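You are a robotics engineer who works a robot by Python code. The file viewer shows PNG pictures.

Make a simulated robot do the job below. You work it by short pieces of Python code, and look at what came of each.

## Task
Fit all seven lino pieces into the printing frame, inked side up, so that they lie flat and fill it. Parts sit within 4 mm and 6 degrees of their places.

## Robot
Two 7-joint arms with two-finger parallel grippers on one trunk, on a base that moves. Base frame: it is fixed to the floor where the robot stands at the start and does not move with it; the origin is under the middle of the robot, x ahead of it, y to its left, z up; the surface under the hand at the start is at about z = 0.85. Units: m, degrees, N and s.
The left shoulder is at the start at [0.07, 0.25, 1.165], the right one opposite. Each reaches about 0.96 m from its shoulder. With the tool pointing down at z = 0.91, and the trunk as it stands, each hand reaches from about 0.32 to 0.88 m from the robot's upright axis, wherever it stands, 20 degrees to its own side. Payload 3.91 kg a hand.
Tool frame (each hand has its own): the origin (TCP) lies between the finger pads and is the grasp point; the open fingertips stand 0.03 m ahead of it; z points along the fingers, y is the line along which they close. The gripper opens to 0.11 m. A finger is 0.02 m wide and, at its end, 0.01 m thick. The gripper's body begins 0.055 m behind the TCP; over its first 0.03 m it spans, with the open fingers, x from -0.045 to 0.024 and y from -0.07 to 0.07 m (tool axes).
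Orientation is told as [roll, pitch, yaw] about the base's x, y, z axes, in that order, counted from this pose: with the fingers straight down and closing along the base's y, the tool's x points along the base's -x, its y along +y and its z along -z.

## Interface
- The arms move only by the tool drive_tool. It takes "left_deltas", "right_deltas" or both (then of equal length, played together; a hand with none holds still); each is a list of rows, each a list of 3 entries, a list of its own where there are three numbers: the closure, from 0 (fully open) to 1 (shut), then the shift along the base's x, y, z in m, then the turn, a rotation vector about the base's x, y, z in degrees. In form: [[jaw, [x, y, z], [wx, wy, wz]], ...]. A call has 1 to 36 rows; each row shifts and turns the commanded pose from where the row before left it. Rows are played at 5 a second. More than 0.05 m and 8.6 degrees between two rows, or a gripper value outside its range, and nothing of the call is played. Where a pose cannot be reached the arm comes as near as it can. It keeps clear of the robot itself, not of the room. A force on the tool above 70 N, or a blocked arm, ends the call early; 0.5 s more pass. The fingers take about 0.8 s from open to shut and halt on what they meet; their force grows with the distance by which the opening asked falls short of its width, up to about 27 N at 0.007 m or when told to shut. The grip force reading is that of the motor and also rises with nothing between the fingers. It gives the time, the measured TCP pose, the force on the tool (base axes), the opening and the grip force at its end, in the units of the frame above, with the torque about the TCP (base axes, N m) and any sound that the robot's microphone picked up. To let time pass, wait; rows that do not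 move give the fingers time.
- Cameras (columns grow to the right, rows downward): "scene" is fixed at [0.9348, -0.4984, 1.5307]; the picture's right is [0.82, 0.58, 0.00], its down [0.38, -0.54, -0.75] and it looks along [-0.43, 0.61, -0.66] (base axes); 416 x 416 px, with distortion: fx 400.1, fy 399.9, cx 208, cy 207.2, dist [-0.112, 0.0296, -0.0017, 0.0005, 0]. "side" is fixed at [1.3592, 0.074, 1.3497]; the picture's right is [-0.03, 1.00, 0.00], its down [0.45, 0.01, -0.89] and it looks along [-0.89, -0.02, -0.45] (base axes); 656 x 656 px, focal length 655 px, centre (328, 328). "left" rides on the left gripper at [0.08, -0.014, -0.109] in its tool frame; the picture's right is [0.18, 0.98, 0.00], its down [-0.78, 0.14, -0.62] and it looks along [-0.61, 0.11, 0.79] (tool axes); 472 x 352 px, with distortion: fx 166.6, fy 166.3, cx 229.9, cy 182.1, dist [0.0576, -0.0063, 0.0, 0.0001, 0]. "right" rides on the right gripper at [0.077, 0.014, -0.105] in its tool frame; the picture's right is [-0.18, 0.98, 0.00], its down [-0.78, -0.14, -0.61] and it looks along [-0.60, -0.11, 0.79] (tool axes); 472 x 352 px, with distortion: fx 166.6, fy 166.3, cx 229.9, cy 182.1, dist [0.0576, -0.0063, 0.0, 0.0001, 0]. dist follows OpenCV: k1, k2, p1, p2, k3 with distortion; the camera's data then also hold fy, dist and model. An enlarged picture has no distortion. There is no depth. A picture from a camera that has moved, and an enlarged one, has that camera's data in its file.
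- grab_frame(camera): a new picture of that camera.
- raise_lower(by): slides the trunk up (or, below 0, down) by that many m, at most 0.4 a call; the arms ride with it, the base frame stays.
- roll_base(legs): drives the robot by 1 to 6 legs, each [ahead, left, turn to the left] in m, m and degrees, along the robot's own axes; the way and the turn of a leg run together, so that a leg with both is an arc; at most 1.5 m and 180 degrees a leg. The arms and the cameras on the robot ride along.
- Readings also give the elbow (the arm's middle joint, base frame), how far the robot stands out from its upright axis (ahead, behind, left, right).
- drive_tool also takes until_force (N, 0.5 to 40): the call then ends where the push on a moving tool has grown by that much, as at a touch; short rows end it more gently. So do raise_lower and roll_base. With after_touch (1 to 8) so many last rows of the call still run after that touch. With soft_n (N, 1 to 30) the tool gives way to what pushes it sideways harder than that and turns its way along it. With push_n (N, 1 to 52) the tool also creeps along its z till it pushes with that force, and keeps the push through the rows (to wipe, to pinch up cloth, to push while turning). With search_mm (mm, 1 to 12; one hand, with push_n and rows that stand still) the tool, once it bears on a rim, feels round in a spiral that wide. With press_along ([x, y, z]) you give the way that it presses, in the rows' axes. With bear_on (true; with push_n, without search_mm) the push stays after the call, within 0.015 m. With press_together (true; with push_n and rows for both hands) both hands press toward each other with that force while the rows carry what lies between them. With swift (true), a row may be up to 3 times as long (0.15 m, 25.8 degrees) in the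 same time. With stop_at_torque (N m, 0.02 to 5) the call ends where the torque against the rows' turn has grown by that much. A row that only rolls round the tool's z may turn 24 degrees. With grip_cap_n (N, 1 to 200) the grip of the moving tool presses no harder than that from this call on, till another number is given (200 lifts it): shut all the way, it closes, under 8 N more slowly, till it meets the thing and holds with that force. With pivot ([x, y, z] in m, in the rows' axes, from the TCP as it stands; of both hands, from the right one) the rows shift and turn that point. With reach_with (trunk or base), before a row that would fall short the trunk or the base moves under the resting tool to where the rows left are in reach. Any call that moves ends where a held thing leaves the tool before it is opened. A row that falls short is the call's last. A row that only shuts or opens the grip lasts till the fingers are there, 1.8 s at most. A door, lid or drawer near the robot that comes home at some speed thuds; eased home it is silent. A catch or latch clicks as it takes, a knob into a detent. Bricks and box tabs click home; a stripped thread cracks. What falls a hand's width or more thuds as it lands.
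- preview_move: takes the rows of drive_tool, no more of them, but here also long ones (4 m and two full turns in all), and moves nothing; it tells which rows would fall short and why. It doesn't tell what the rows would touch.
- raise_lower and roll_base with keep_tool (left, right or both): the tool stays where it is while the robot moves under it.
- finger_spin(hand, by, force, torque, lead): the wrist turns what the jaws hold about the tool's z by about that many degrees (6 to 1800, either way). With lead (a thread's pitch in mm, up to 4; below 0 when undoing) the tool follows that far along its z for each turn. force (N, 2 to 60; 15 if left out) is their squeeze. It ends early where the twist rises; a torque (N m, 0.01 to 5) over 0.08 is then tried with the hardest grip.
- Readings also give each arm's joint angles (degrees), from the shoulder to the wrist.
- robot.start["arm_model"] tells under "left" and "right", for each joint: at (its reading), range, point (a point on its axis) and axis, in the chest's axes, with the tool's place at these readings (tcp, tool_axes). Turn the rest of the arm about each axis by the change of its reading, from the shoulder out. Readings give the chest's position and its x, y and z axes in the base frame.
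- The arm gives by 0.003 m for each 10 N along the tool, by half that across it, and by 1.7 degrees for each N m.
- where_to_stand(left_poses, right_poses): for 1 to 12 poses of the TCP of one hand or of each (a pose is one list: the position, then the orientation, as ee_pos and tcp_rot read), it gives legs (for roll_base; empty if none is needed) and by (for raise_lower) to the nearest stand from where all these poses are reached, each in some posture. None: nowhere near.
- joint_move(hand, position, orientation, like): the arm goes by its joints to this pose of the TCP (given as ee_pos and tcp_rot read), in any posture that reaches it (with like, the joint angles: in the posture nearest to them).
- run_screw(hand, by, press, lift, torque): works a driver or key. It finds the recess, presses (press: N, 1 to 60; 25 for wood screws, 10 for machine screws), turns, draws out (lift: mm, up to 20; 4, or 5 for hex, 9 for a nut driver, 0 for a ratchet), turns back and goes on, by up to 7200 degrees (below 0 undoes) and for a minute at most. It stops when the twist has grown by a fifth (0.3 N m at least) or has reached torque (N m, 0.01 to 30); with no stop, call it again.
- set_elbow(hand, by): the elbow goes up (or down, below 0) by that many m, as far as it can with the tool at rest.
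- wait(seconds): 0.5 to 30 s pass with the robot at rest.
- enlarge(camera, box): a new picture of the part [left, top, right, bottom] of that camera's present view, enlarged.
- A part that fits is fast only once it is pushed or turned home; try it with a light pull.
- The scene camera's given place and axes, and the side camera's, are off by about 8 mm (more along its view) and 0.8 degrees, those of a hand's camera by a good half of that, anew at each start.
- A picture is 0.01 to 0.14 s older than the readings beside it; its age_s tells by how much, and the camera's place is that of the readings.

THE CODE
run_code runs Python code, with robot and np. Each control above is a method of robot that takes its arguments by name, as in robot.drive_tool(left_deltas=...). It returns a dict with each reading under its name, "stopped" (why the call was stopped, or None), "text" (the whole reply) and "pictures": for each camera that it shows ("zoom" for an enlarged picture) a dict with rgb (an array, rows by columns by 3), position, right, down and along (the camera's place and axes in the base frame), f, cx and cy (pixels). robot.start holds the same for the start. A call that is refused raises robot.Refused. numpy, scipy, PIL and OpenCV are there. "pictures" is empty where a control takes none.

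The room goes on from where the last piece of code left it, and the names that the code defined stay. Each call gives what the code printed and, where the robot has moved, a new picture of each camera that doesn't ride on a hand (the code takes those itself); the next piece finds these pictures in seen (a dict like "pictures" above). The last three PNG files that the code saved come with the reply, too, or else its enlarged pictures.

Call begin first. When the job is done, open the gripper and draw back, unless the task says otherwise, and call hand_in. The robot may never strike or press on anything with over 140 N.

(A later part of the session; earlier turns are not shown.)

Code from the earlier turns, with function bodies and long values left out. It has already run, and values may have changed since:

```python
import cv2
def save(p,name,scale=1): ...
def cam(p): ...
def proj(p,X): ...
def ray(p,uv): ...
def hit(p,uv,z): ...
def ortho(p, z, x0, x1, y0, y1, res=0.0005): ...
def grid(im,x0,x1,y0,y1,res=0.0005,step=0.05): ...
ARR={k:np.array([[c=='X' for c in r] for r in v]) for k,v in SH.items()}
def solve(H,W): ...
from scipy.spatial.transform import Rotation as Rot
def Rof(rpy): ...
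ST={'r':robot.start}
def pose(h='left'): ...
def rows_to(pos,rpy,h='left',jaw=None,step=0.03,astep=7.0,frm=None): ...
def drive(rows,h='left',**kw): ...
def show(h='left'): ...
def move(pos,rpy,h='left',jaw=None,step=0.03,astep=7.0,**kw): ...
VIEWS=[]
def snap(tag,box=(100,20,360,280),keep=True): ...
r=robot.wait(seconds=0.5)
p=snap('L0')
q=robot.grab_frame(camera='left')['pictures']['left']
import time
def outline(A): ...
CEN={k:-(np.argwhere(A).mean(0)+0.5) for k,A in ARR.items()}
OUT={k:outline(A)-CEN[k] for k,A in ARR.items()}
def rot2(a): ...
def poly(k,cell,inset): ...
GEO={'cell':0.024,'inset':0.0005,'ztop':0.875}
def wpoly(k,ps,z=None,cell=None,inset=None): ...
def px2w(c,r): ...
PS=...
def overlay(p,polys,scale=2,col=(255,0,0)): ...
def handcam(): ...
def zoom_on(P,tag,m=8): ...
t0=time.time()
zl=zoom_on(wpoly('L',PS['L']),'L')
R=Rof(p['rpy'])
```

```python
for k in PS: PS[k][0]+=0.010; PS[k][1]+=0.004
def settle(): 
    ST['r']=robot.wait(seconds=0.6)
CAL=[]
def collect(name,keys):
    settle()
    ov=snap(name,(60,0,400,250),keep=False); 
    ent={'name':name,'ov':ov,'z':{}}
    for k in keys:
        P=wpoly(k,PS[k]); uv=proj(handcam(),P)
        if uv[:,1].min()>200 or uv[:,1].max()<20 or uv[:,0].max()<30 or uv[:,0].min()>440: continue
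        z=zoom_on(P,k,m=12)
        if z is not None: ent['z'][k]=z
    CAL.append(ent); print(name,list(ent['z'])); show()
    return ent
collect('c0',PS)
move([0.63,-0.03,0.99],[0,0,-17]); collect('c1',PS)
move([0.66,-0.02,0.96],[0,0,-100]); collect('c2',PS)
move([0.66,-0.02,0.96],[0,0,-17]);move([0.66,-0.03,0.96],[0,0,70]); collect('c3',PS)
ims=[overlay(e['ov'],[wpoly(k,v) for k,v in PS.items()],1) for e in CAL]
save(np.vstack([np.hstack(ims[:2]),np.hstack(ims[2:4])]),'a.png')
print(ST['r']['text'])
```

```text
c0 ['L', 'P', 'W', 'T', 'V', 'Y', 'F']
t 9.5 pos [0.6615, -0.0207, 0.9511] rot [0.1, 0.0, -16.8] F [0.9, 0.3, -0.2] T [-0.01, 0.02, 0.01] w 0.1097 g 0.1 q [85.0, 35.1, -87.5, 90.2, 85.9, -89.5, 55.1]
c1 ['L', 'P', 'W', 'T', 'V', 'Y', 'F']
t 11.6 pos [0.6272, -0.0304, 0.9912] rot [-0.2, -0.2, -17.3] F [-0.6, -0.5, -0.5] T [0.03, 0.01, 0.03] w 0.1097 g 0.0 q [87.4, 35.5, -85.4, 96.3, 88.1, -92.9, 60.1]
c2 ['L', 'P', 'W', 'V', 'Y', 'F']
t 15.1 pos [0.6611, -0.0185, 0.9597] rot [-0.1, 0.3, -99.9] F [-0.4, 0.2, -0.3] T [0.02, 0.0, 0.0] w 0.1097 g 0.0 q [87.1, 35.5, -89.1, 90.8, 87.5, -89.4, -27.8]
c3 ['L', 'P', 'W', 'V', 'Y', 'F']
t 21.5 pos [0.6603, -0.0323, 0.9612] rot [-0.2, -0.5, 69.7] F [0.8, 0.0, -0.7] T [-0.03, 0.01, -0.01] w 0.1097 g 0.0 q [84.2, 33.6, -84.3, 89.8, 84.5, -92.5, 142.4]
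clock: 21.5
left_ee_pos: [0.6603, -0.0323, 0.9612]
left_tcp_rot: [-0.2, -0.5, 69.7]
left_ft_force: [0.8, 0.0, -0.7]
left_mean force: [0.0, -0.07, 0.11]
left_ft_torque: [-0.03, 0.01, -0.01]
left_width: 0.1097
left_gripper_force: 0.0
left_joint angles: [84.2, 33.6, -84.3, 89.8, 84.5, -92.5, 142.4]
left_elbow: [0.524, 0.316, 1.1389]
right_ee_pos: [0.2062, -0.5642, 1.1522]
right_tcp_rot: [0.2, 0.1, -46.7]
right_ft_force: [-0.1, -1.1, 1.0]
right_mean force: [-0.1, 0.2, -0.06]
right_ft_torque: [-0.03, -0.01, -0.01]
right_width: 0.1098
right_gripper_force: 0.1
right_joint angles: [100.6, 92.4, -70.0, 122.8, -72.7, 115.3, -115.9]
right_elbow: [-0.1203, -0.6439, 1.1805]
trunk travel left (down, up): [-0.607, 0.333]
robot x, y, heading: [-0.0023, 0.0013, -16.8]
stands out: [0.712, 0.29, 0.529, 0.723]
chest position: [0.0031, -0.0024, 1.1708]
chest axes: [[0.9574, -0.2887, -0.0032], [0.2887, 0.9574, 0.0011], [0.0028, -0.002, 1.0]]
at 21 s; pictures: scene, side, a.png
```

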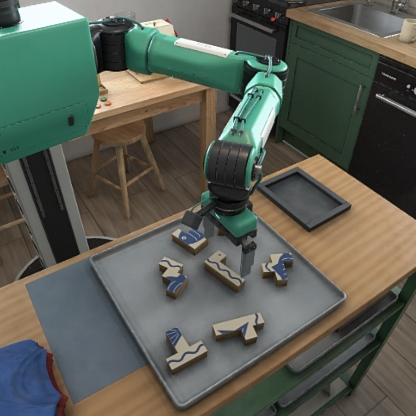

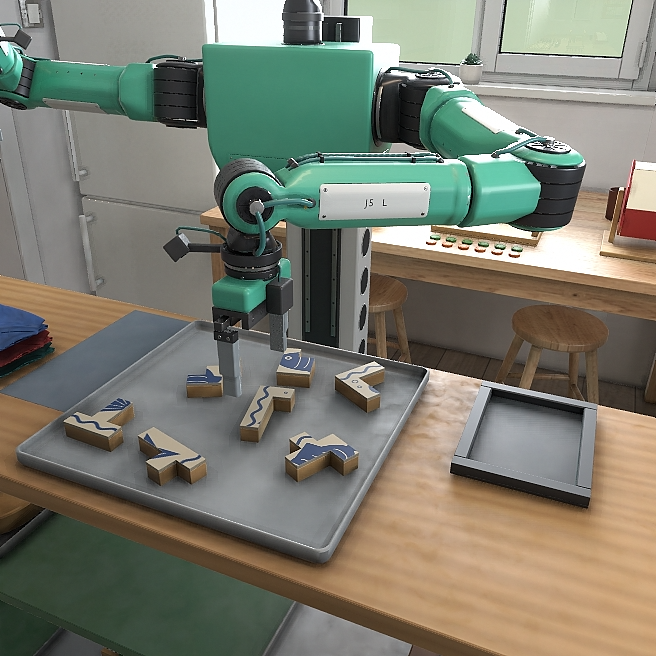

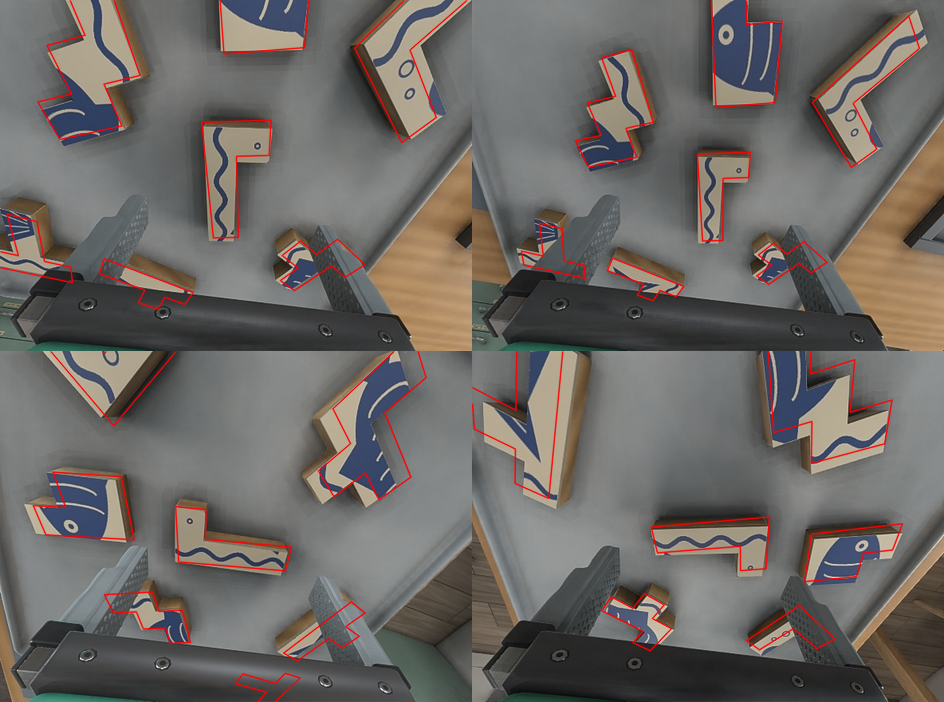

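```python
move([0.72,-0.13,0.96],[0,0,45]); collect('c4',PS)
move([0.75,-0.18,0.96],[0,0,-25]); collect('c5',PS)
move([0.70,-0.20,0.95],[0,0,-110]); collect('c6',PS)
move([0.75,0.0,0.96],[0,0,-40]); collect('c7',PS)
move([0.58,0.03,0.95],[0,0,-10]); collect('c8',PS)
move([0.56,-0.06,0.94],[0,0,-90]); collect('c9',PS)
ims=[overlay(e['ov'],[wpoly(k,v) for k,v in PS.items()],1) for e in CAL[4:]]
save(np.vstack([np.hstack(ims[:2]),np.hstack(ims[2:4]),np.hstack(ims[4:6])]),'a.png')
```

```text
c4 ['L', 'P', 'W', 'T', 'V', 'Y']
t 23.3 pos [0.7194, -0.129, 0.96] rot [-0.3, 0.0, 45.3] F [-0.7, -0.8, 0.1] T [0.0, -0.04, 0.0] w 0.1097 g 0.1 q [85.7, 16.7, -85.2, 64.7, 84.5, -91.1, 109.8]
c5 ['L', 'T', 'Y', 'F']
t 26.5 pos [0.7516, -0.181, 0.9592] rot [-0.1, 0.1, -24.9] F [0.5, 0.5, 0.3] T [-0.02, -0.01, -0.05] w 0.1097 g 0.0 q [86.4, 5.2, -85.2, 44.8, 84.4, -90.5, 31.3]
c6 ['W', 'T', 'Y']
t 30.0 pos [0.6975, -0.1992, 0.9498] rot [0.1, 0.6, -110.2] F [0.0, -0.1, -0.2] T [0.0, 0.0, 0.03] w 0.1097 g 0.1 q [87.0, 7.4, -89.0, 57.4, 86.6, -88.9, -43.4]
c7 ['L', 'W', 'T', 'Y', 'F']
t 33.3 pos [0.7502, -0.0006, 0.9607] rot [0.3, -0.3, -40.3] F [0.3, -0.2, 0.3] T [-0.03, -0.03, 0.0] w 0.1097 g 0.1 q [86.6, 31.7, -86.8, 72.4, 86.4, -90.1, 17.1]
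c8 ['L', 'P', 'W', 'T', 'V']
t 35.7 pos [0.5802, 0.0287, 0.9512] rot [0.0, 0.1, -9.8] F [-0.1, 0.3, 0.3] T [0.0, 0.0, 0.04] w 0.1097 g 0.0 q [83.9, 45.2, -86.7, 109.4, 85.6, -90.4, 70.9]
c9 ['L', 'P', 'W', 'Y', 'F']
t 39.2 pos [0.5615, -0.0596, 0.9394] rot [-0.1, -0.2, -89.9] F [-0.3, 0.0, 0.0] T [0.03, 0.02, 0.02] w 0.1097 g 0.1 q [85.1, 33.2, -89.6, 104.7, 85.4, -88.5, -1.6]
at 39 s; pictures: scene, side, a.png
```

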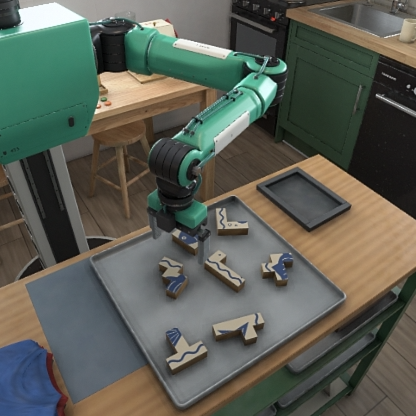

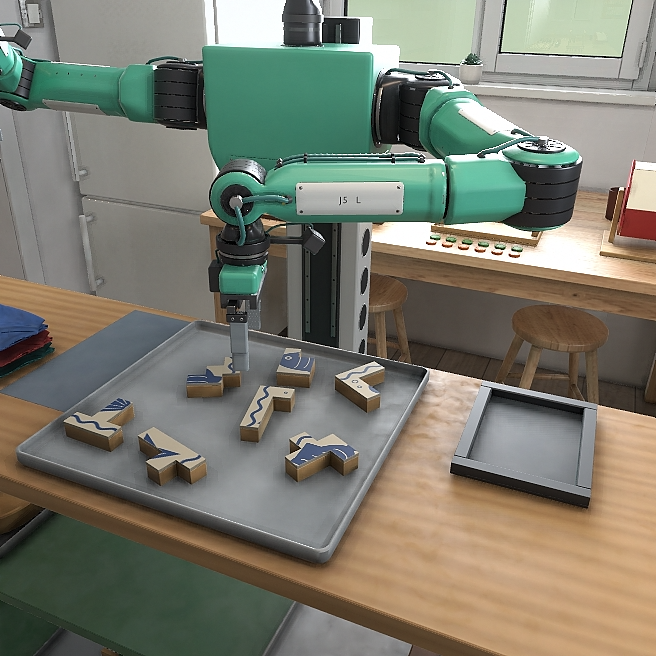

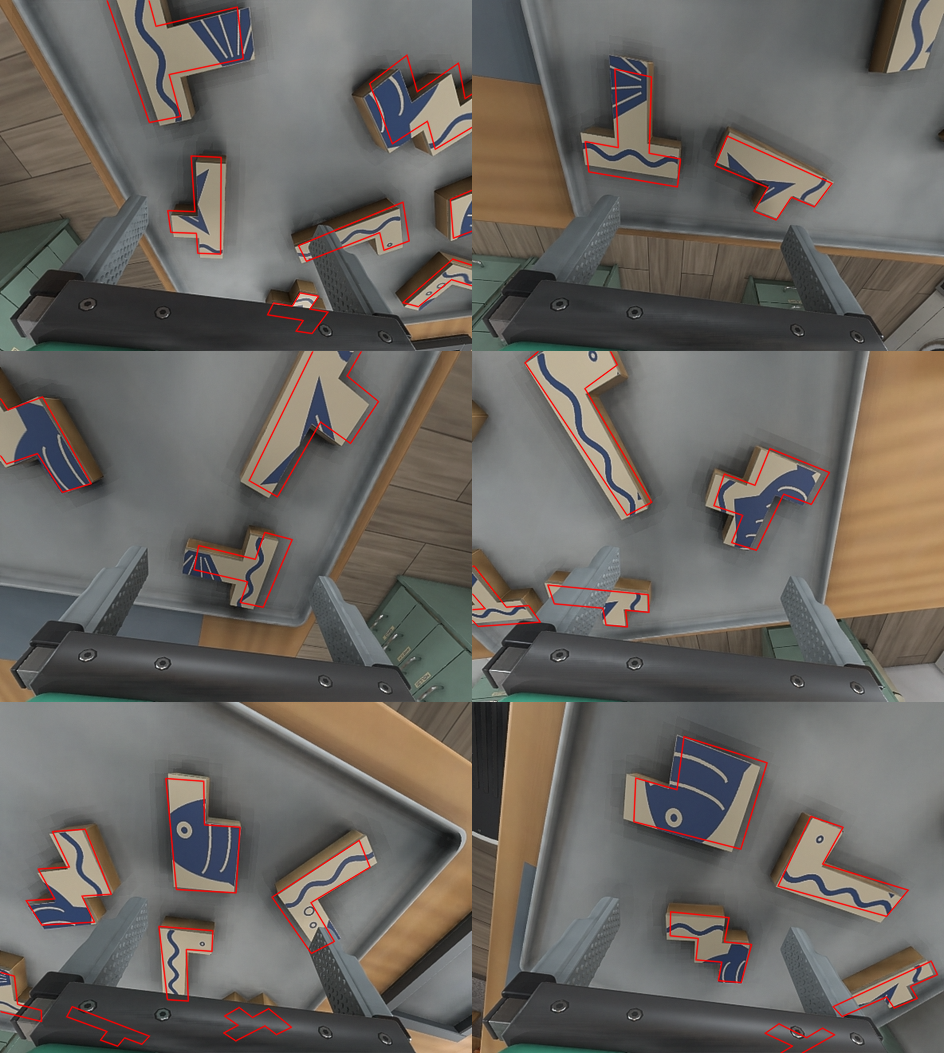

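```python
from scipy.optimize import least_squares
from scipy.ndimage import map_coordinates, gaussian_filter1d, gaussian_filter
HE=np.zeros(6)  # hand camera correction: translation (cam axes, m), rotation (cam axes, rad)
def corr(p,he=None):
    he=HE if he is None else he
    R,t,K,d=cam(p); q=dict(p)
    q['position']=t+R.T@he[:3]; R2=Rot.from_rotvec(he[3:6]).as_matrix()@R
    q['right'],q['down'],q['along']=R2
    return q
def classes(rgb):
    f=cv2.GaussianBlur(np.asarray(rgb).astype(np.float32),(0,0),0.8)+1
    br=f[...,2]/f[...,0]; gr=f[...,1]/f[...,0]
    cream=(br>0.68)&(br<0.89)&(gr>0.86)&(f[...,0]>115)
    if cream.sum()>50:
        lv=np.percentile(f[...,0][cream],70); cream&=f[...,0]>0.84*lv
    blue=(br>1.45)&(f[...,2]>60)
    return cream,blue
def gmask(p,uv):
    # True where the open gripper hides the view (in the overview's pixels)
    n=(uv-[p['cx'],p['cy']])/p['f']; ov=CAL[0]['ov']; w=n*ov['f']+[ov['cx'],ov['cy']]
    Pg=np.array([[0,290],[50,258],[95,212],[130,190],[153,192],[153,235],[130,272],[325,290],[310,222],[335,222],[400,290],[472,340],[472,900],[0,900]],np.float32)
    return np.array([cv2.pointPolygonTest(Pg,(float(a),float(b)),False)>=0 for a,b in w])
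def coarse(p,k,ps,z=None,rng=0.012,angs=np.arange(-6,6.1,1.5)):
    z=GEO['ztop'] if z is None else z
    c,b=classes(p['rgb']); m=np.where(c|b,255,0).astype(np.uint8); res=0.0005; h=0.085
    q=dict(p); q['rgb']=np.dstack([m,np.full_like(m,255),m])
    o=ortho(q,z,ps[0]-h,ps[0]+h,ps[1]-h,ps[1]+h,res).astype(np.float32)/255
    S=(o[...,0]*2-1)*(o[...,1]>0.9); best=None; n=int(rng/res)
    for a in angs:
        P=wpoly(k,[0,0,ps[2]+a])[:,:2]; T=np.zeros(S.shape,np.uint8)
        cv2.fillPoly(T,[np.round(np.c_[(h-P[:,1])/res,(h-P[:,0])/res]*16).astype(np.int32)],1,cv2.LINE_8,4)
        ring=cv2.dilate(T,np.ones((9,9),np.uint8))-T; T=(T.astype(np.float32)-ring)[n:-n,n:-n]
        M=cv2.matchTemplate(S,T,cv2.TM_CCORR); i,j=np.unravel_index(M.argmax(),M.shape)
        if best is None or M.max()>best[0]: best=(M.max()/np.abs(T).sum(),) if False else (M.max(),[ps[0]-(i-n)*res,ps[1]-(j-n)*res,ps[2]+a],M.max()/np.abs(T).sum())
    return best[1],best[2]
def edges(p,P,win=0.0015,step=0.001,usemask=True):
    # P: 3D polygon (CCW from above). returns pixel, edge index
    f=np.asarray(p['rgb']).astype(np.float32); H,W=f.shape[:2]; out=[]
    c,b=classes(p['rgb'])
    if c.sum()<30: return np.zeros((0,3))
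    cc=np.median(f[c],axis=0)
    for i in range(len(P)):
        a,bb=P[i],P[(i+1)%len(P)]; L=np.linalg.norm(bb-a); d=(bb-a)/L; nout=np.cross(d,[0,0,1.])
        s=np.arange(0.002,L-0.002,step); X=a+s[:,None]*d
        uv=proj(p,X); uo=proj(p,X+nout*win); tt=proj(p,X+d*0.001)-uv
        g=gmask(p,uv) if usemask else np.zeros(len(uv),bool)
        for u,o,t,gm in zip(uv,uo,tt,g):
            if gm: continue
            t=t/np.linalg.norm(t); n=np.array([t[1],-t[0]]); w=(o-u)@n
            if w<0: n=-n; w=-w
            w=max(w,2.5); r=np.arange(-w-3,w+3.01,0.25); pts=u+r[:,None]*n
            if pts.min()<2 or pts[:,0].max()>W-3 or pts[:,1].max()>H-3: continue
            pr=np.mean([np.stack([map_coordinates(f[...,ch],[pts[:,1]+e*t[1],pts[:,0]+e*t[0]],order=1) for ch in range(3)],-1) for e in(-1,0,1)],0)
            red=pr[:,0]; inner=pr[4:12].mean(0)
            if np.abs(inner-cc).max()>22 or np.ptp(red[:12])>25: continue
            gd=-gaussian_filter1d(red,2.0,order=1)*4
            idx=[j for j in range(10,len(r)-10) if gd[j]>=gd[j-1] and gd[j]>gd[j+1] and gd[j]>7]
            if not idx: continue
            j=idx[0]; o2=pr[min(j+8,len(r)-1)]
            if o2[2]/(o2[0]+1)>1.35: continue
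            dd=(gd[j-1]-gd[j+1])/(2*(gd[j-1]-2*gd[j]+gd[j+1])); e=u+(r[j]+dd*0.25)*n
            out.append([e[0],e[1],i])
    return np.array(out).reshape(-1,3)
def eres(p,E,P):
    X=hit(p,E[:,:2],P[0,2]); i=E[:,2].astype(int); a=P[i]; d=P[(i+1)%len(P)]-a; d/=np.linalg.norm(d,axis=1,keepdims=True)
    return ((X-a)[:,0]*d[:,1]-(X-a)[:,1]*d[:,0])*1000
def fit1(p,k,ps,z=None,usemask=True,wins=(0.002,0.0012)):
    ps=np.array(ps,float)
    for win in wins:
        E=edges(p,wpoly(k,ps,z),win,usemask=usemask)
        if len(E)<20: return ps,E,9
        s=least_squares(lambda x:np.r_[eres(p,E,wpoly(k,ps+x*[.001,.001,1],z)),x*0.05],np.zeros(3),loss='soft_l1',f_scale=0.2); ps=ps+s.x*[.001,.001,1]
    return ps,E,np.median(np.abs(s.fun[:-3]))
OBS=[]
for vi,e in enumerate(CAL):
    for k,p in e['z'].items():
        ps,sc=coarse(p,k,PS[k]); ps,E,md=fit1(p,k,ps)
        print(e['name'],k,np.round(ps,4),round(sc,2),len(E),round(md,2))
        if sc>0.6 and len(E)>60: OBS.append({'v':vi,'k':k,'p':p,'E':E,'ps':ps})
def drawE(p,E,P,scale=2):
    im=overlay(p,[P],scale)
    for u in E: cv2.circle(im,(int((u[0]+.5)*scale),int((u[1]+.5)*scale)),1,(0,255,0),-1)
    return im
o=OBS[0]; save(drawE(o['p'],o['E'],wpoly(o['k'],o['ps'])),'a.png')
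o=OBS[-1]; save(drawE(o['p'],o['E'],wpoly(o['k'],o['ps'])),'b.png')
```

```text
c0 L [ 0.6535 -0.0266 -8.3251] 0.84 247 0.2
c0 P [ 5.4480e-01  5.0000e-03 -5.7418e+00] 0.33 65 0.02
c0 W [ 0.5768 -0.1017  6.4947] 0.77 97 0.24
c0 T [  0.7005  -0.2281 -24.8069] 0.64 111 0.25
c0 V [ 0.5842  0.1    37.7894] 0.57 145 0.05
c0 Y [  0.766   -0.1161 -37.    ] 0.07 13 9
c0 F [ 0.7458  0.048  41.4185] 0.22 77 0.03
c1 L [ 0.6533 -0.0272 -8.3841] 0.83 247 0.19
c1 P [ 5.4460e-01  4.5000e-03 -5.8125e+00] 0.75 75 0.04
c1 W [ 0.5765 -0.1023  6.497 ] 0.81 132 0.2
c1 T [  0.7002  -0.2284 -25.5638] 0.06 28 0.17
c1 V [ 0.5839  0.0995 37.8054] 0.75 227 0.1
c1 Y [  0.758   -0.1266 -37.4906] 0.7 91 0.04
c1 F [ 0.7456  0.0474 41.2979] 0.23 78 0.06
c2 L [ 0.6478 -0.0276 -8.227 ] 0.86 245 0.08
c2 P [ 5.3910e-01  3.8000e-03 -5.7561e+00] 0.87 112 0.09
c2 W [ 0.5713 -0.102   6.2458] 0.48 36 0.12
c2 V [ 0.5784  0.0986 37.8542] 0.27 73 0.02
c2 Y [  0.7463  -0.1314 -37.8576] 0.09 32 0.02
c2 F [ 0.7396  0.047  41.1673] 0.84 125 0.04
c3 L [ 0.6517 -0.0198 -8.2138] 0.79 245 0.09
c3 P [ 0.5432  0.0115 -5.7028] 0.82 94 0.05
c3 W [ 0.5752 -0.0944  6.686 ] 0.81 130 0.06
c3 V [ 0.5829  0.1063 37.8882] 0.02 42 0.02
c3 Y [  0.7566  -0.1182 -38.1686] 0.83 172 0.17
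c3 F [ 0.744   0.0551 41.4026] 0.46 90 0.1
c4 L [ 0.6546 -0.0221 -8.1015] 0.43 174 0.14
c4 P [ 0.546   0.0091 -5.6847] 0.79 110 0.07
c4 W [ 0.5778 -0.0969  6.6693] 0.84 134 0.08
c4 T [  0.7002  -0.221  -23.6431] 0.77 146 0.13
c4 V [ 0.5855  0.1035 37.9732] 0.76 198 0.05
c4 Y [  0.7594  -0.1203 -38.1002] 0.85 199 0.21
code10:50: RuntimeWarning: invalid value encountered in divide
  t=t/np.linalg.norm(t); n=np.array([t[1],-t[0]]); w=(o-u)@n
Traceback (most recent call last):
  File "code10", line 78, in <module>
    ps,sc=coarse(p,k,PS[k]); ps,E,md=fit1(p,k,ps)
                                     ~~~~^^^^^^^^
  File "code10", line 71, in fit1
    E=edges(p,wpoly(k,ps,z),win,usemask=usemask)
  File "code10", line 52, in edges
    w=max(w,2.5); r=np.arange(-w-3,w+3.01,0.25); pts=u+r[:,None]*n
                    ~~~~~~~~~^^^^^^^^^^^^^^^^^^
ValueError: arange: cannot compute length
at 39 s; pictures: none, as the robot has not moved
```

```python
def edges(p,P,win=0.0015,step=0.001,usemask=True):
    f=np.asarray(p['rgb']).astype(np.float32); H,W=f.shape[:2]; out=[]
    c,b=classes(p['rgb'])
    if c.sum()<30: return np.zeros((0,3))
    cc=np.median(f[c],axis=0)
    for i in range(len(P)):
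        a,bb=P[i],P[(i+1)%len(P)]; L=np.linalg.norm(bb-a); d=(bb-a)/L; nout=np.cross(d,[0,0,1.])
        s=np.arange(0.002,L-0.002,step); X=a+s[:,None]*d
        uv=proj(p,X); uo=proj(p,X+nout*win); tt=proj(p,X+d*0.001)-uv
        g=gmask(p,uv) if usemask else np.zeros(len(uv),bool)
        for u,o,t,gm in zip(uv,uo,tt,g):
            if gm or u.min()<0 or u[0]>W or u[1]>H or o.min()<0: continue
            t=t/np.linalg.norm(t); n=np.array([t[1],-t[0]]); w=(o-u)@n
            if w<0: n=-n; w=-w
            w=max(w,2.5); r=np.arange(-w-3,w+3.01,0.25); pts=u+r[:,None]*n
            if pts.min()<2 or pts[:,0].max()>W-3 or pts[:,1].max()>H-3: continue
            pr=np.mean([np.stack([map_coordinates(f[...,ch],[pts[:,1]+e*t[1],pts[:,0]+e*t[0]],order=1) for ch in range(3)],-1) for e in(-1,0,1)],0)
            red=pr[:,0]; inner=pr[4:12].mean(0)
            if np.abs(inner-cc).max()>22 or np.ptp(red[:12])>25: continue
            gd=-gaussian_filter1d(red,2.0,order=1)*4
            idx=[j for j in range(10,len(r)-10) if gd[j]>=gd[j-1] and gd[j]>gd[j+1] and gd[j]>7]
            if not idx: continue
            j=idx[0]; o2=pr[min(j+8,len(r)-1)]
            if o2[2]/(o2[0]+1)>1.35: continue
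            dd=(gd[j-1]-gd[j+1])/(2*(gd[j-1]-2*gd[j]+gd[j+1])); e=u+(r[j]+dd*0.25)*n
            out.append([e[0],e[1],i])
    return np.array(out).reshape(-1,3)
OBS=[]
for vi,e in enumerate(CAL):
    for k,p in e['z'].items():
        ps,sc=coarse(p,k,PS[k]); ps,E,md=fit1(p,k,ps)
        if sc>0.55 and len(E)>60: OBS.append({'v':vi,'k':k,'p':p,'E':E,'ps':ps})
print(len(OBS),[(o['v'],o['k']) for o in OBS])
KS=list(PS)
for k in KS: PS[k]=np.mean([o['ps'] for o in OBS if o['k']==k],0)
def unpack(x): 
    he=np.r_[x[:3]*.001,np.radians(x[3:6])]
    return he,0.024+x[6]*.001,0.0005+x[7]*.001,0.875+x[8]*.001,{k:PS[k]+x[9+3*i:12+3*i]*[.001,.001,1] for i,k in enumerate(KS)},x[30:].reshape(-1,3)
def resid(x):
    he,cell,ins,z,ps,dv=unpack(x); out=[]
    for o in OBS:
        q=corr(o['p'],he); q['position']=q['position']+dv[o['v']]*.001
        out.append(eres(q,o['E'],wpoly(o['k'],ps[o['k']],z,cell,ins)))
    return np.concatenate(out+[dv.ravel()*3,x[:6]*0.02])
s=least_squares(resid,np.zeros(30+3*len(CAL)),loss='soft_l1',f_scale=0.15)
he,cell,ins,z,ps,dv=unpack(s.x); np.set_printoptions(suppress=True,precision=4,linewidth=150)
print(s.x[:6],cell,ins,z,np.median(np.abs(s.fun))); print(ps); print(dv)
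```

```text
38 [(0, 'L'), (0, 'W'), (0, 'T'), (0, 'V'), (1, 'L'), (1, 'P'), (1, 'W'), (1, 'V'), (1, 'Y'), (2, 'L'), (2, 'P'), (2, 'F'), (3, 'L'), (3, 'P'), (3, 'W'), (3, 'Y'), (4, 'P'), (4, 'W'), (4, 'T'), (4, 'V'), (4, 'Y'), (5, 'T'), (5, 'Y'), (6, 'W'), (6, 'T'), (6, 'Y'), (7, 'L'), (7, 'T'), (7, 'F'), (8, 'L'), (8, 'P'), (8, 'W'), (8, 'T'), (8, 'V'), (9, 'L'), (9, 'P'), (9, 'W'), (9, 'Y')]
[ -0.0248  14.5058 -24.1749   0.0471  -0.5066   0.0503] 0.024051810448023136 0.0004535282892196122 0.9041452131971883 0.05412806571871007
{'L': array([ 0.6498, -0.0246, -8.0043]), 'P': array([ 0.541 ,  0.0064, -5.4531]), 'W': array([ 0.5739, -0.0996,  6.996 ]), 'T': array([  0.6958,  -0.2226, -23.4486]), 'V': array([ 0.5798,  0.1013, 38.1486]), 'Y': array([  0.7543,  -0.1224, -37.6257]), 'F': array([ 0.7414,  0.0505, 41.4702])}
[[-0.5388 -0.0083 -0.1111]
 [-0.0432 -0.0245 -0.3988]
 [ 0.1665 -0.023   1.2551]
 [ 0.5974 -1.3615  0.4724]
 [-0.8473  0.2332 -0.4885]
 [ 0.4025 -0.068   0.013 ]
 [-0.5051  0.9774  0.2525]
 [-0.0044  0.2538 -0.0173]
 [ 0.3245  0.0881  0.8575]
 [-0.0105 -1.0936 -1.1397]]
at 39 s; pictures: none, as the robot has not moved
```

```python
move([0.65,-0.02,0.97],[0,0,0]); 
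move([0.65,-0.02,0.97],[0,20,0]); collect('t0',PS)
move([0.65,-0.02,0.97],[0,-20,0]); collect('t1',PS)
move([0.64,-0.02,0.98],[22,0,0]); collect('t2',PS)
move([0.64,-0.02,0.98],[-22,0,0]); collect('t3',PS)
move([0.64,-0.02,0.98],[0,0,0])
for vi,e in enumerate(CAL):
    if vi<10: continue
    for k,p in e['z'].items():
        ps,sc=coarse(p,k,PS[k]); ps,E,md=fit1(p,k,ps)
        print(e['name'],k,np.round(ps,4),round(sc,2),len(E),round(md,2))
        if sc>0.55 and len(E)>60: OBS.append({'v':vi,'k':k,'p':p,'E':E,'ps':ps})
```

```text
t0 ['L', 'P', 'W', 'T', 'V', 'Y']
t 44.0 pos [0.6512, -0.0205, 0.9696] rot [-0.2, 19.8, -0.1] F [1.0, 0.8, -0.3] T [0.01, -0.01, -0.03] w 0.1097 g 0.0 q [84.5, 31.8, -84.1, 79.0, 102.8, -100.2, 65.5]
t1 ['L', 'P', 'W', 'T', 'V', 'Y', 'F']
t 46.4 pos [0.6492, -0.0198, 0.9704] rot [0.1, -19.8, 0.0] F [0.4, -0.2, -0.3] T [-0.01, 0.0, -0.02] w 0.1097 g 0.1 q [87.3, 38.1, -89.6, 104.6, 67.6, -87.1, 84.0]
t2 ['L', 'P', 'W', 'V', 'Y', 'F']
t 49.1 pos [0.6414, -0.0208, 0.9789] rot [21.9, 0.0, 0.0] F [-0.8, -0.8, -0.4] T [0.01, -0.03, -0.03] w 0.1097 g 0.1 q [94.7, 26.1, -99.3, 86.9, 89.6, -104.2, 76.6]
t3 ['L', 'P', 'W', 'T', 'V', 'Y', 'F']
t 52.0 pos [0.6392, -0.0189, 0.9805] rot [-21.6, 0.1, 0.3] F [-0.4, 0.2, -0.1] T [-0.01, 0.0, -0.02] w 0.1097 g 0.2 q [83.3, 45.7, -83.1, 100.2, 92.9, -72.3, 70.2]
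t0 L [ 0.6532 -0.0256 -8.1855] 0.79 205 0.15
t0 P [ 0.5448  0.0059 -5.8726] 0.81 110 0.08
t0 W [ 0.5768 -0.1004  6.6235] 0.85 131 0.11
t0 T [  0.6993  -0.2253 -23.6372] 0.8 166 0.18
t0 V [ 0.5842  0.1001 37.8843] 0.78 229 0.03
t0 Y [  0.7449  -0.1313 -37.9725] -0.55 0 9
t1 L [ 0.655  -0.0264 -8.545 ] 0.84 223 0.19
t1 P [ 0.546   0.0058 -5.8592] 0.19 49 0.02
t1 W [ 0.5782 -0.102   6.6278] 0.38 16 9
t1 T [  0.7018  -0.2281 -23.7778] 0.75 170 0.2
t1 V [ 0.5857  0.1008 37.7502] 0.71 197 0.07
t1 Y [  0.7608  -0.1263 -37.4416] 0.19 102 0.73
t1 F [ 0.7481  0.0483 41.2987] 0.74 100 0.11
t2 L [ 0.6537 -0.025  -8.3886] 0.83 243 0.12
t2 P [ 0.5451  0.0068 -5.6659] 0.65 66 0.02
t2 W [ 0.5771 -0.0997  6.0996] 0.76 91 0.14
t2 V [ 0.5845  0.1014 37.8055] 0.69 228 0.07
t2 Y [  0.7587  -0.1245 -37.4558] -0.3 35 0.03
t2 F [ 0.7457  0.0496 41.4389] 0.83 128 0.08
t3 L [ 0.6554 -0.027  -8.3718] 0.84 246 0.21
t3 P [ 0.5466  0.0047 -5.7802] 0.75 70 0.02
t3 W [ 0.5784 -0.1021  6.7516] 0.84 132 0.25
t3 T [  0.7026  -0.2289 -24.3414] 0.74 136 0.44
t3 V [ 0.586   0.0999 37.901 ] 0.77 213 0.13
t3 Y [  0.7617  -0.1262 -38.1315] 0.82 173 0.18
t3 F [ 0.7483  0.0478 41.2265] 0.46 56 0.08
at 53 s; pictures: scene, side, 159_zoom.png, 160_zoom.png, 161_zoom.png
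```

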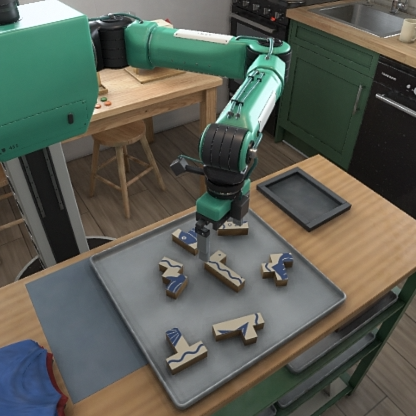

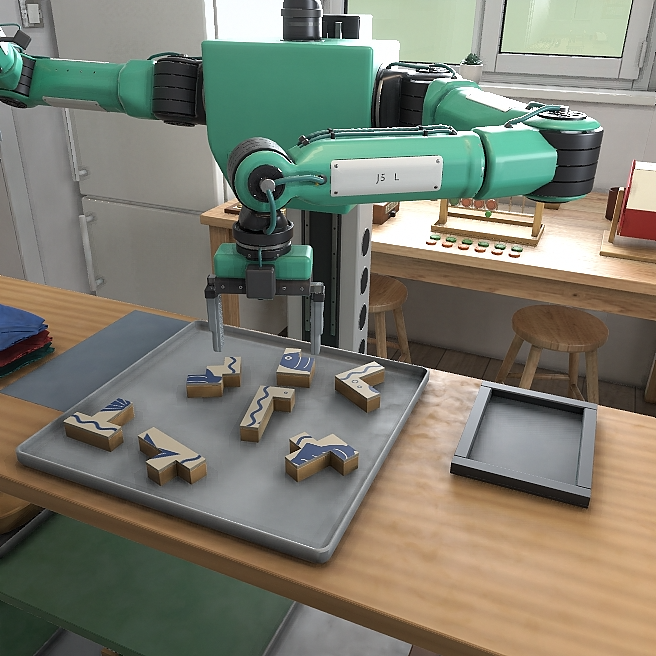

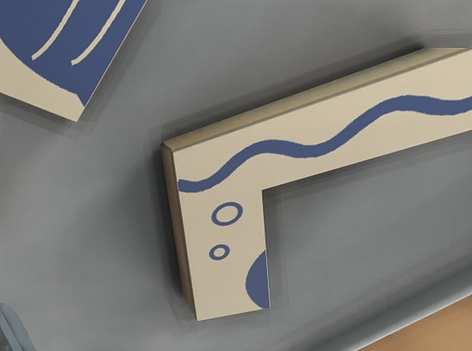

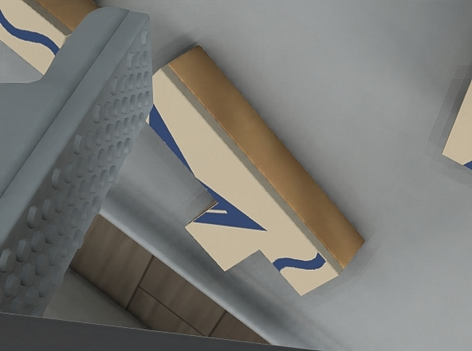

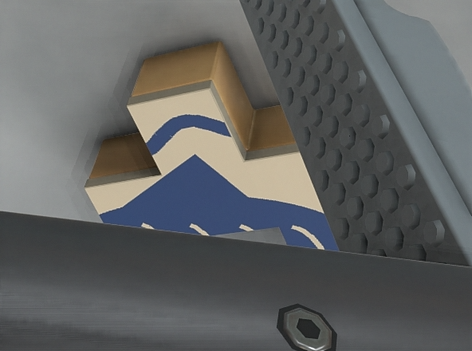

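```python
def unpack(x): 
    he=np.r_[x[:3]*.001,np.radians(x[3:6])]
    return he,0.024+x[6]*.001,0.0005+x[7]*.001,0.875+x[8]*.001,{k:PS[k]+x[9+3*i:12+3*i]*[.001,.001,1] for i,k in enumerate(KS)},x[30:].reshape(-1,6)
def perturb(q,d):
    q=dict(q); Rr=Rot.from_rotvec(d[3:],degrees=True).as_matrix()
    q['position']=q['tcp']+Rr@(q['position']-q['tcp'])+d[:3]*.001
    for a in('right','down','along'): q[a]=Rr@q[a]
    return q
def resid(x):
    he,cell,ins,z,ps,dv=unpack(x); out=[]
    for o in OBS:
        q=perturb(corr(o['p'],he),dv[o['v']])
        out.append(eres(q,o['E'],wpoly(o['k'],ps[o['k']],z,cell,ins)))
    return np.concatenate(out+[(dv*[.1,.1,.1,.6,.6,.6]).ravel(),x[:3]*0.01,x[3:6]*0.1])
s=least_squares(resid,np.zeros(30+6*len(CAL)),loss='soft_l1',f_scale=0.15)
he,cell,ins,z,ps,dv=unpack(s.x)
print(s.x[:6],cell,ins,z,np.median(np.abs(s.fun))); print(ps); print(dv)
```

```text
[ -3.902    1.7733 120.1167   0.0576  -0.4498   0.0174] 0.003179081876482682 5.9477600567996755e-05 0.9496631986584511 0.00599105305154481
{'L': array([ 0.6554, -0.0247, -8.0873]), 'P': array([ 0.641 , -0.0206, -5.5601]), 'W': array([ 0.6453, -0.0347,  6.9338]), 'T': array([  0.6614,  -0.0509, -23.5226]), 'V': array([ 0.6462, -0.0081, 38.092 ]), 'Y': array([  0.6692,  -0.0377, -37.6679]), 'F': array([ 0.6675, -0.0148, 41.4452])}
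[[ -8.3841   0.4387   7.82     0.0364   0.0775  -0.048 ]
 [ 21.0569   8.8421 -27.5291   0.0338  -0.0354  -0.0189]
 [  1.7148  -1.4924   2.7075  -0.1322   0.0745  -0.042 ]
 [ -6.5889  -0.1325  -0.3007   0.0748   0.0314   0.0076]
 [-60.8538  89.4068   0.6618   0.0014  -0.0313  -0.0233]
 [-85.1147 139.8456   0.516   -0.0335   0.0348   0.0492]
 [-31.9625 156.5395   8.8272   0.0547   0.1017   0.0461]
 [-84.3954 -15.775   -0.6541   0.1147  -0.0135   0.076 ]
 [ 62.4056 -43.1908   9.5706   0.0374  -0.0264  -0.0723]
 [ 86.6764  33.9012  17.4318  -0.0194   0.0026  -0.0419]
 [ -0.4651  -0.9966  -7.2194  -0.0334   0.0313   0.0632]
 [  0.9656  -0.645  -10.3312   0.0374   0.0369   0.0274]
 [  7.6451  -1.3128 -15.5674  -0.0107   0.0011   0.0193]
 [  7.7103  -2.6484 -18.9886   0.0131   0.0201  -0.0083]]
at 53 s; pictures: none, as the robot has not moved
```

```python
def resid(x):
    he,cell,ins,z,ps,dv=unpack(x); out=[]
    for o in OBS:
        q=perturb(corr(o['p'],he),dv[o['v']])
        out.append(eres(q,o['E'],wpoly(o['k'],ps[o['k']],z,cell,ins))*0.024/cell)
    return np.concatenate(out+[(dv*[.1,.1,.1,.6,.6,.6]).ravel(),x[:3]*0.01,x[3:6]*0.1])
s=least_squares(resid,np.zeros(30+6*len(CAL)),loss='soft_l1',f_scale=0.15)
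he,cell,ins,z,ps,dv=unpack(s.x)
print(s.x[:6],cell,ins,z,np.median(np.abs(s.fun))); print(ps); print(dv)
```

```text
[ 0.4213 -2.0159 -3.7189  0.0711 -0.4332 -0.0047] 0.024100351329974175 0.000445051716276057 0.8774526377746599 0.04009366954090396
{'L': array([ 0.6499, -0.0244, -8.0972]), 'P': array([ 0.541 ,  0.007 , -5.5857]), 'W': array([ 0.5737, -0.0994,  6.8942]), 'T': array([  0.6958,  -0.2228, -23.5217]), 'V': array([ 0.5802,  0.1019, 38.0734]), 'Y': array([  0.7545,  -0.1225, -37.6937]), 'F': array([ 0.7417,  0.0508, 41.4448])}
[[ 0.0103 -0.1615 -0.1694  0.0377  0.1008 -0.0502]
 [ 0.1025  0.008  -0.4563  0.0476 -0.0475 -0.0216]
 [ 0.3469  0.3195  1.1564 -0.3169  0.1254 -0.0655]
 [ 0.9471 -1.2808  0.4264  0.0545  0.0555  0.0145]
 [-0.5812  0.2528 -0.4215 -0.0139 -0.019  -0.0192]
 [ 0.748  -0.3849 -0.072  -0.0683  0.0259  0.0506]
 [-0.7269  0.4825  0.0538  0.0384  0.1081  0.0469]
 [ 0.0627  0.1087  0.2664  0.1212 -0.0369  0.086 ]
 [ 0.692   0.2376  0.8119  0.0567 -0.0427 -0.0718]
 [-0.2464 -0.8791 -1.1561  0.0243  0.0087 -0.0382]
 [-0.3032 -0.1532 -0.2893 -0.0331  0.0568  0.0647]
 [-0.0481  0.8341  0.6296  0.028   0.0466  0.0221]
 [ 0.0246  0.0607 -0.2073 -0.002  -0.0014  0.022 ]
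 [-1.0349  0.2599 -0.4691  0.0106  0.0323 -0.0147]]
at 53 s; pictures: none, as the robot has not moved
```

```python
HE=he.copy(); GEO.update(cell=cell,inset=ins,ztop=z); PS={k:v.copy() for k,v in ps.items()}
FR=np.array([0.690,0.275,-23.])
def frect(fr,hl,hw,z):
    P=np.array([[hl,hw],[-hl,hw],[-hl,-hw],[hl,-hw]])@rot2(fr[2]).T+fr[:2]
    return np.c_[P,np.full(4,z)]
FV=[]
def fview(name):
    settle(); ent={'name':name}
    ent['ov']=zoom_on(frect(FR,0.11,0.085,0.87),name,m=5)
    ent['c']=[]
    for c in frect(FR,0.085,0.061,0.868):
        ent['c'].append(zoom_on(c+np.array([[.025,.025,0],[-.025,.025,0],[.025,-.025,0],[-.025,-.025,0]]),name,m=4))
    FV.append(ent); show(); return ent
move([0.72,0.26,0.98],[0,0,-23]); e=fview('f0')
save(overlay(corr(e['ov']),[frect(FR,0.085,0.061,0.868)]),'a.png')
def tile(ims,n=2):
    ims=[np.asarray(i['rgb'] if isinstance(i,dict) else i).astype(np.uint8) for i in ims if i is not None]
    h=max(i.shape[0] for i in ims); w=max(i.shape[1] for i in ims)
    ims=[np.pad(i,((0,h-i.shape[0]),(0,w-i.shape[1]),(0,0))) for i in ims]
    while len(ims)%n: ims.append(np.zeros_like(ims[0]))
    return np.vstack([np.hstack(ims[i:i+n]) for i in range(0,len(ims),n)])
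save(tile(e['c']),'b.png')
```

```text
t 56.9 pos [0.718, 0.2589, 0.9805] rot [-0.6, -0.2, -23.1] F [0.3, 0.5, 0.1] T [-0.01, 0.01, -0.05] w 0.1097 g 0.0 q [88.3, 63.4, -88.5, 88.8, 89.6, -89.5, 19.2]
at 57 s; pictures: scene, side, a.png, b.png
```

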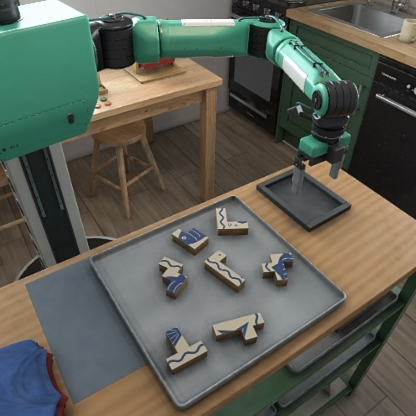

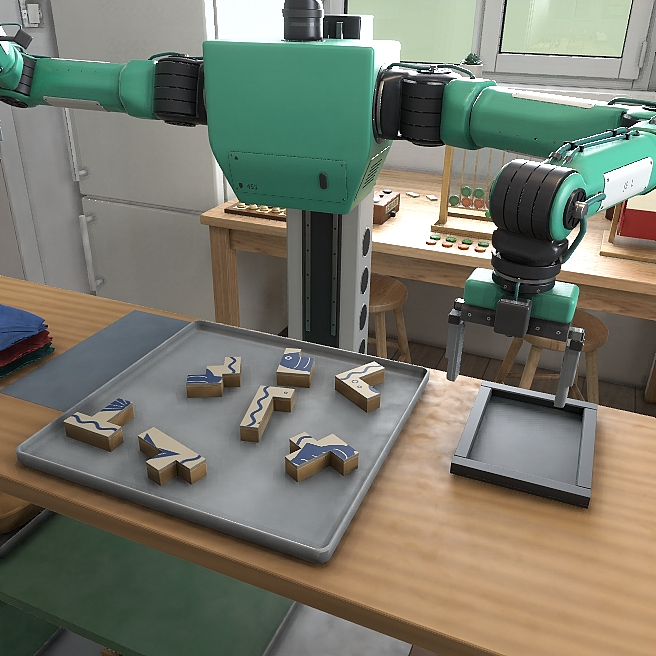

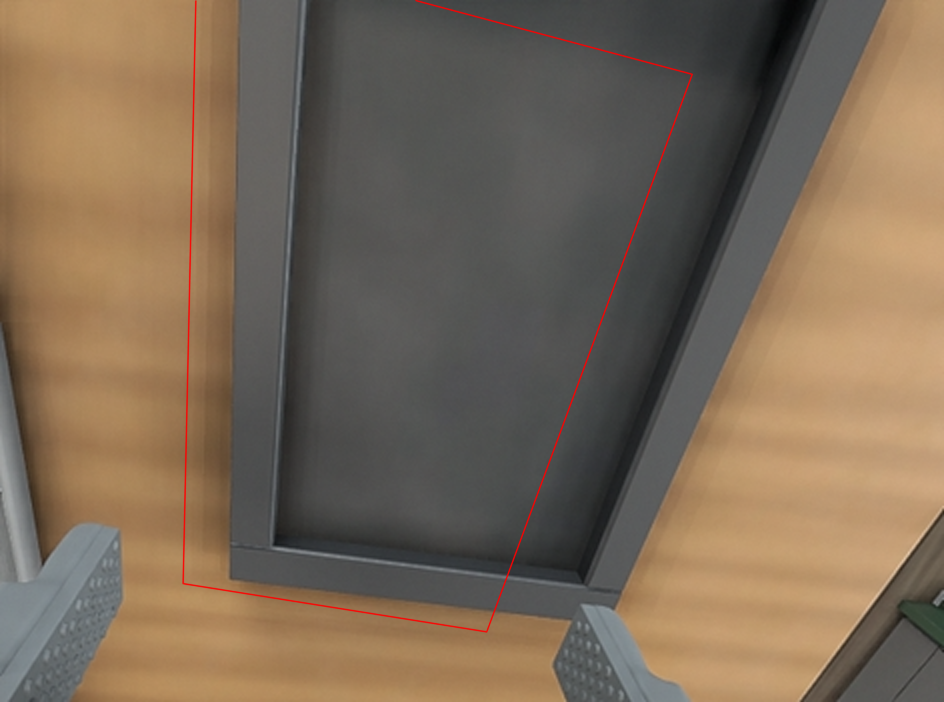

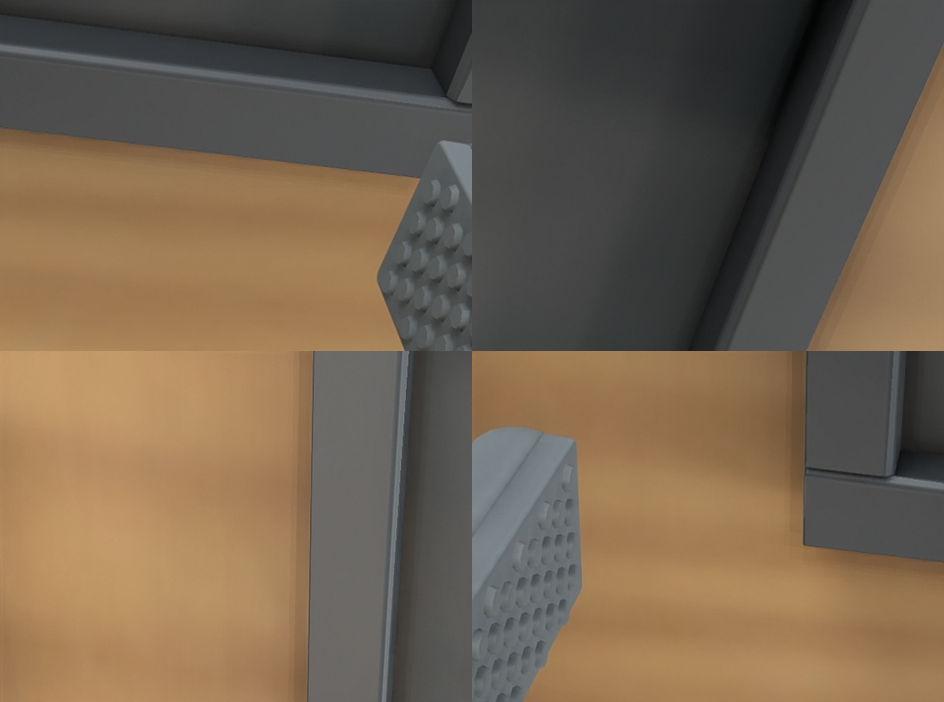

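```python
FR=np.array([0.677,0.310,-22.]); FV=[]
def fview(name):
    settle(); ent={'name':name}
    ent['ov']=zoom_on(frect(FR,0.11,0.085,0.87),name,m=5)
    ent['c']=[]
    for c in frect(FR,0.088,0.064,0.868):
        ent['c'].append(zoom_on(c+np.array([[.025,.025,0],[-.025,.025,0],[.025,-.025,0],[-.025,-.025,0]]),name,m=2))
    FV.append(ent); show(); return ent
move([0.70,0.30,0.97],[0,0,-23]); fview('f0')
move([0.69,0.33,0.96],[0,0,67]); fview('f1')
move([0.68,0.30,0.96],[0,0,-23]);move([0.67,0.29,0.96],[0,0,-113]); fview('f2')
B=(0.54,0.81,0.19,0.43)
save(tile([grid(ortho(corr(e['ov']),0.868,*B),*B) for e in FV],3),'a.png')
save(tile(FV[1]['c']),'b.png')
```

```text
t 58.4 pos [0.7004, 0.3003, 0.9682] rot [0.3, 0.0, -23.0] F [0.1, -0.2, -0.3] T [0.03, 0.01, 0.01] w 0.1097 g 0.1 q [86.7, 68.7, -88.3, 91.9, 88.5, -88.6, 16.9]
t 61.9 pos [0.6926, 0.3303, 0.9616] rot [0.1, 0.0, 66.9] F [0.1, -0.3, -0.1] T [-0.03, -0.01, 0.0] w 0.1097 g 0.1 q [85.9, 72.3, -88.8, 92.5, 88.6, -87.4, 104.0]
t 68.5 pos [0.6704, 0.2897, 0.9596] rot [-0.5, -0.3, -112.9] F [-0.4, -0.1, -0.1] T [0.0, 0.0, 0.01] w 0.1097 g 0.1 q [84.9, 71.1, -88.0, 98.1, 88.4, -87.6, -69.2]
at 69 s; pictures: scene, side, a.png, b.png
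```

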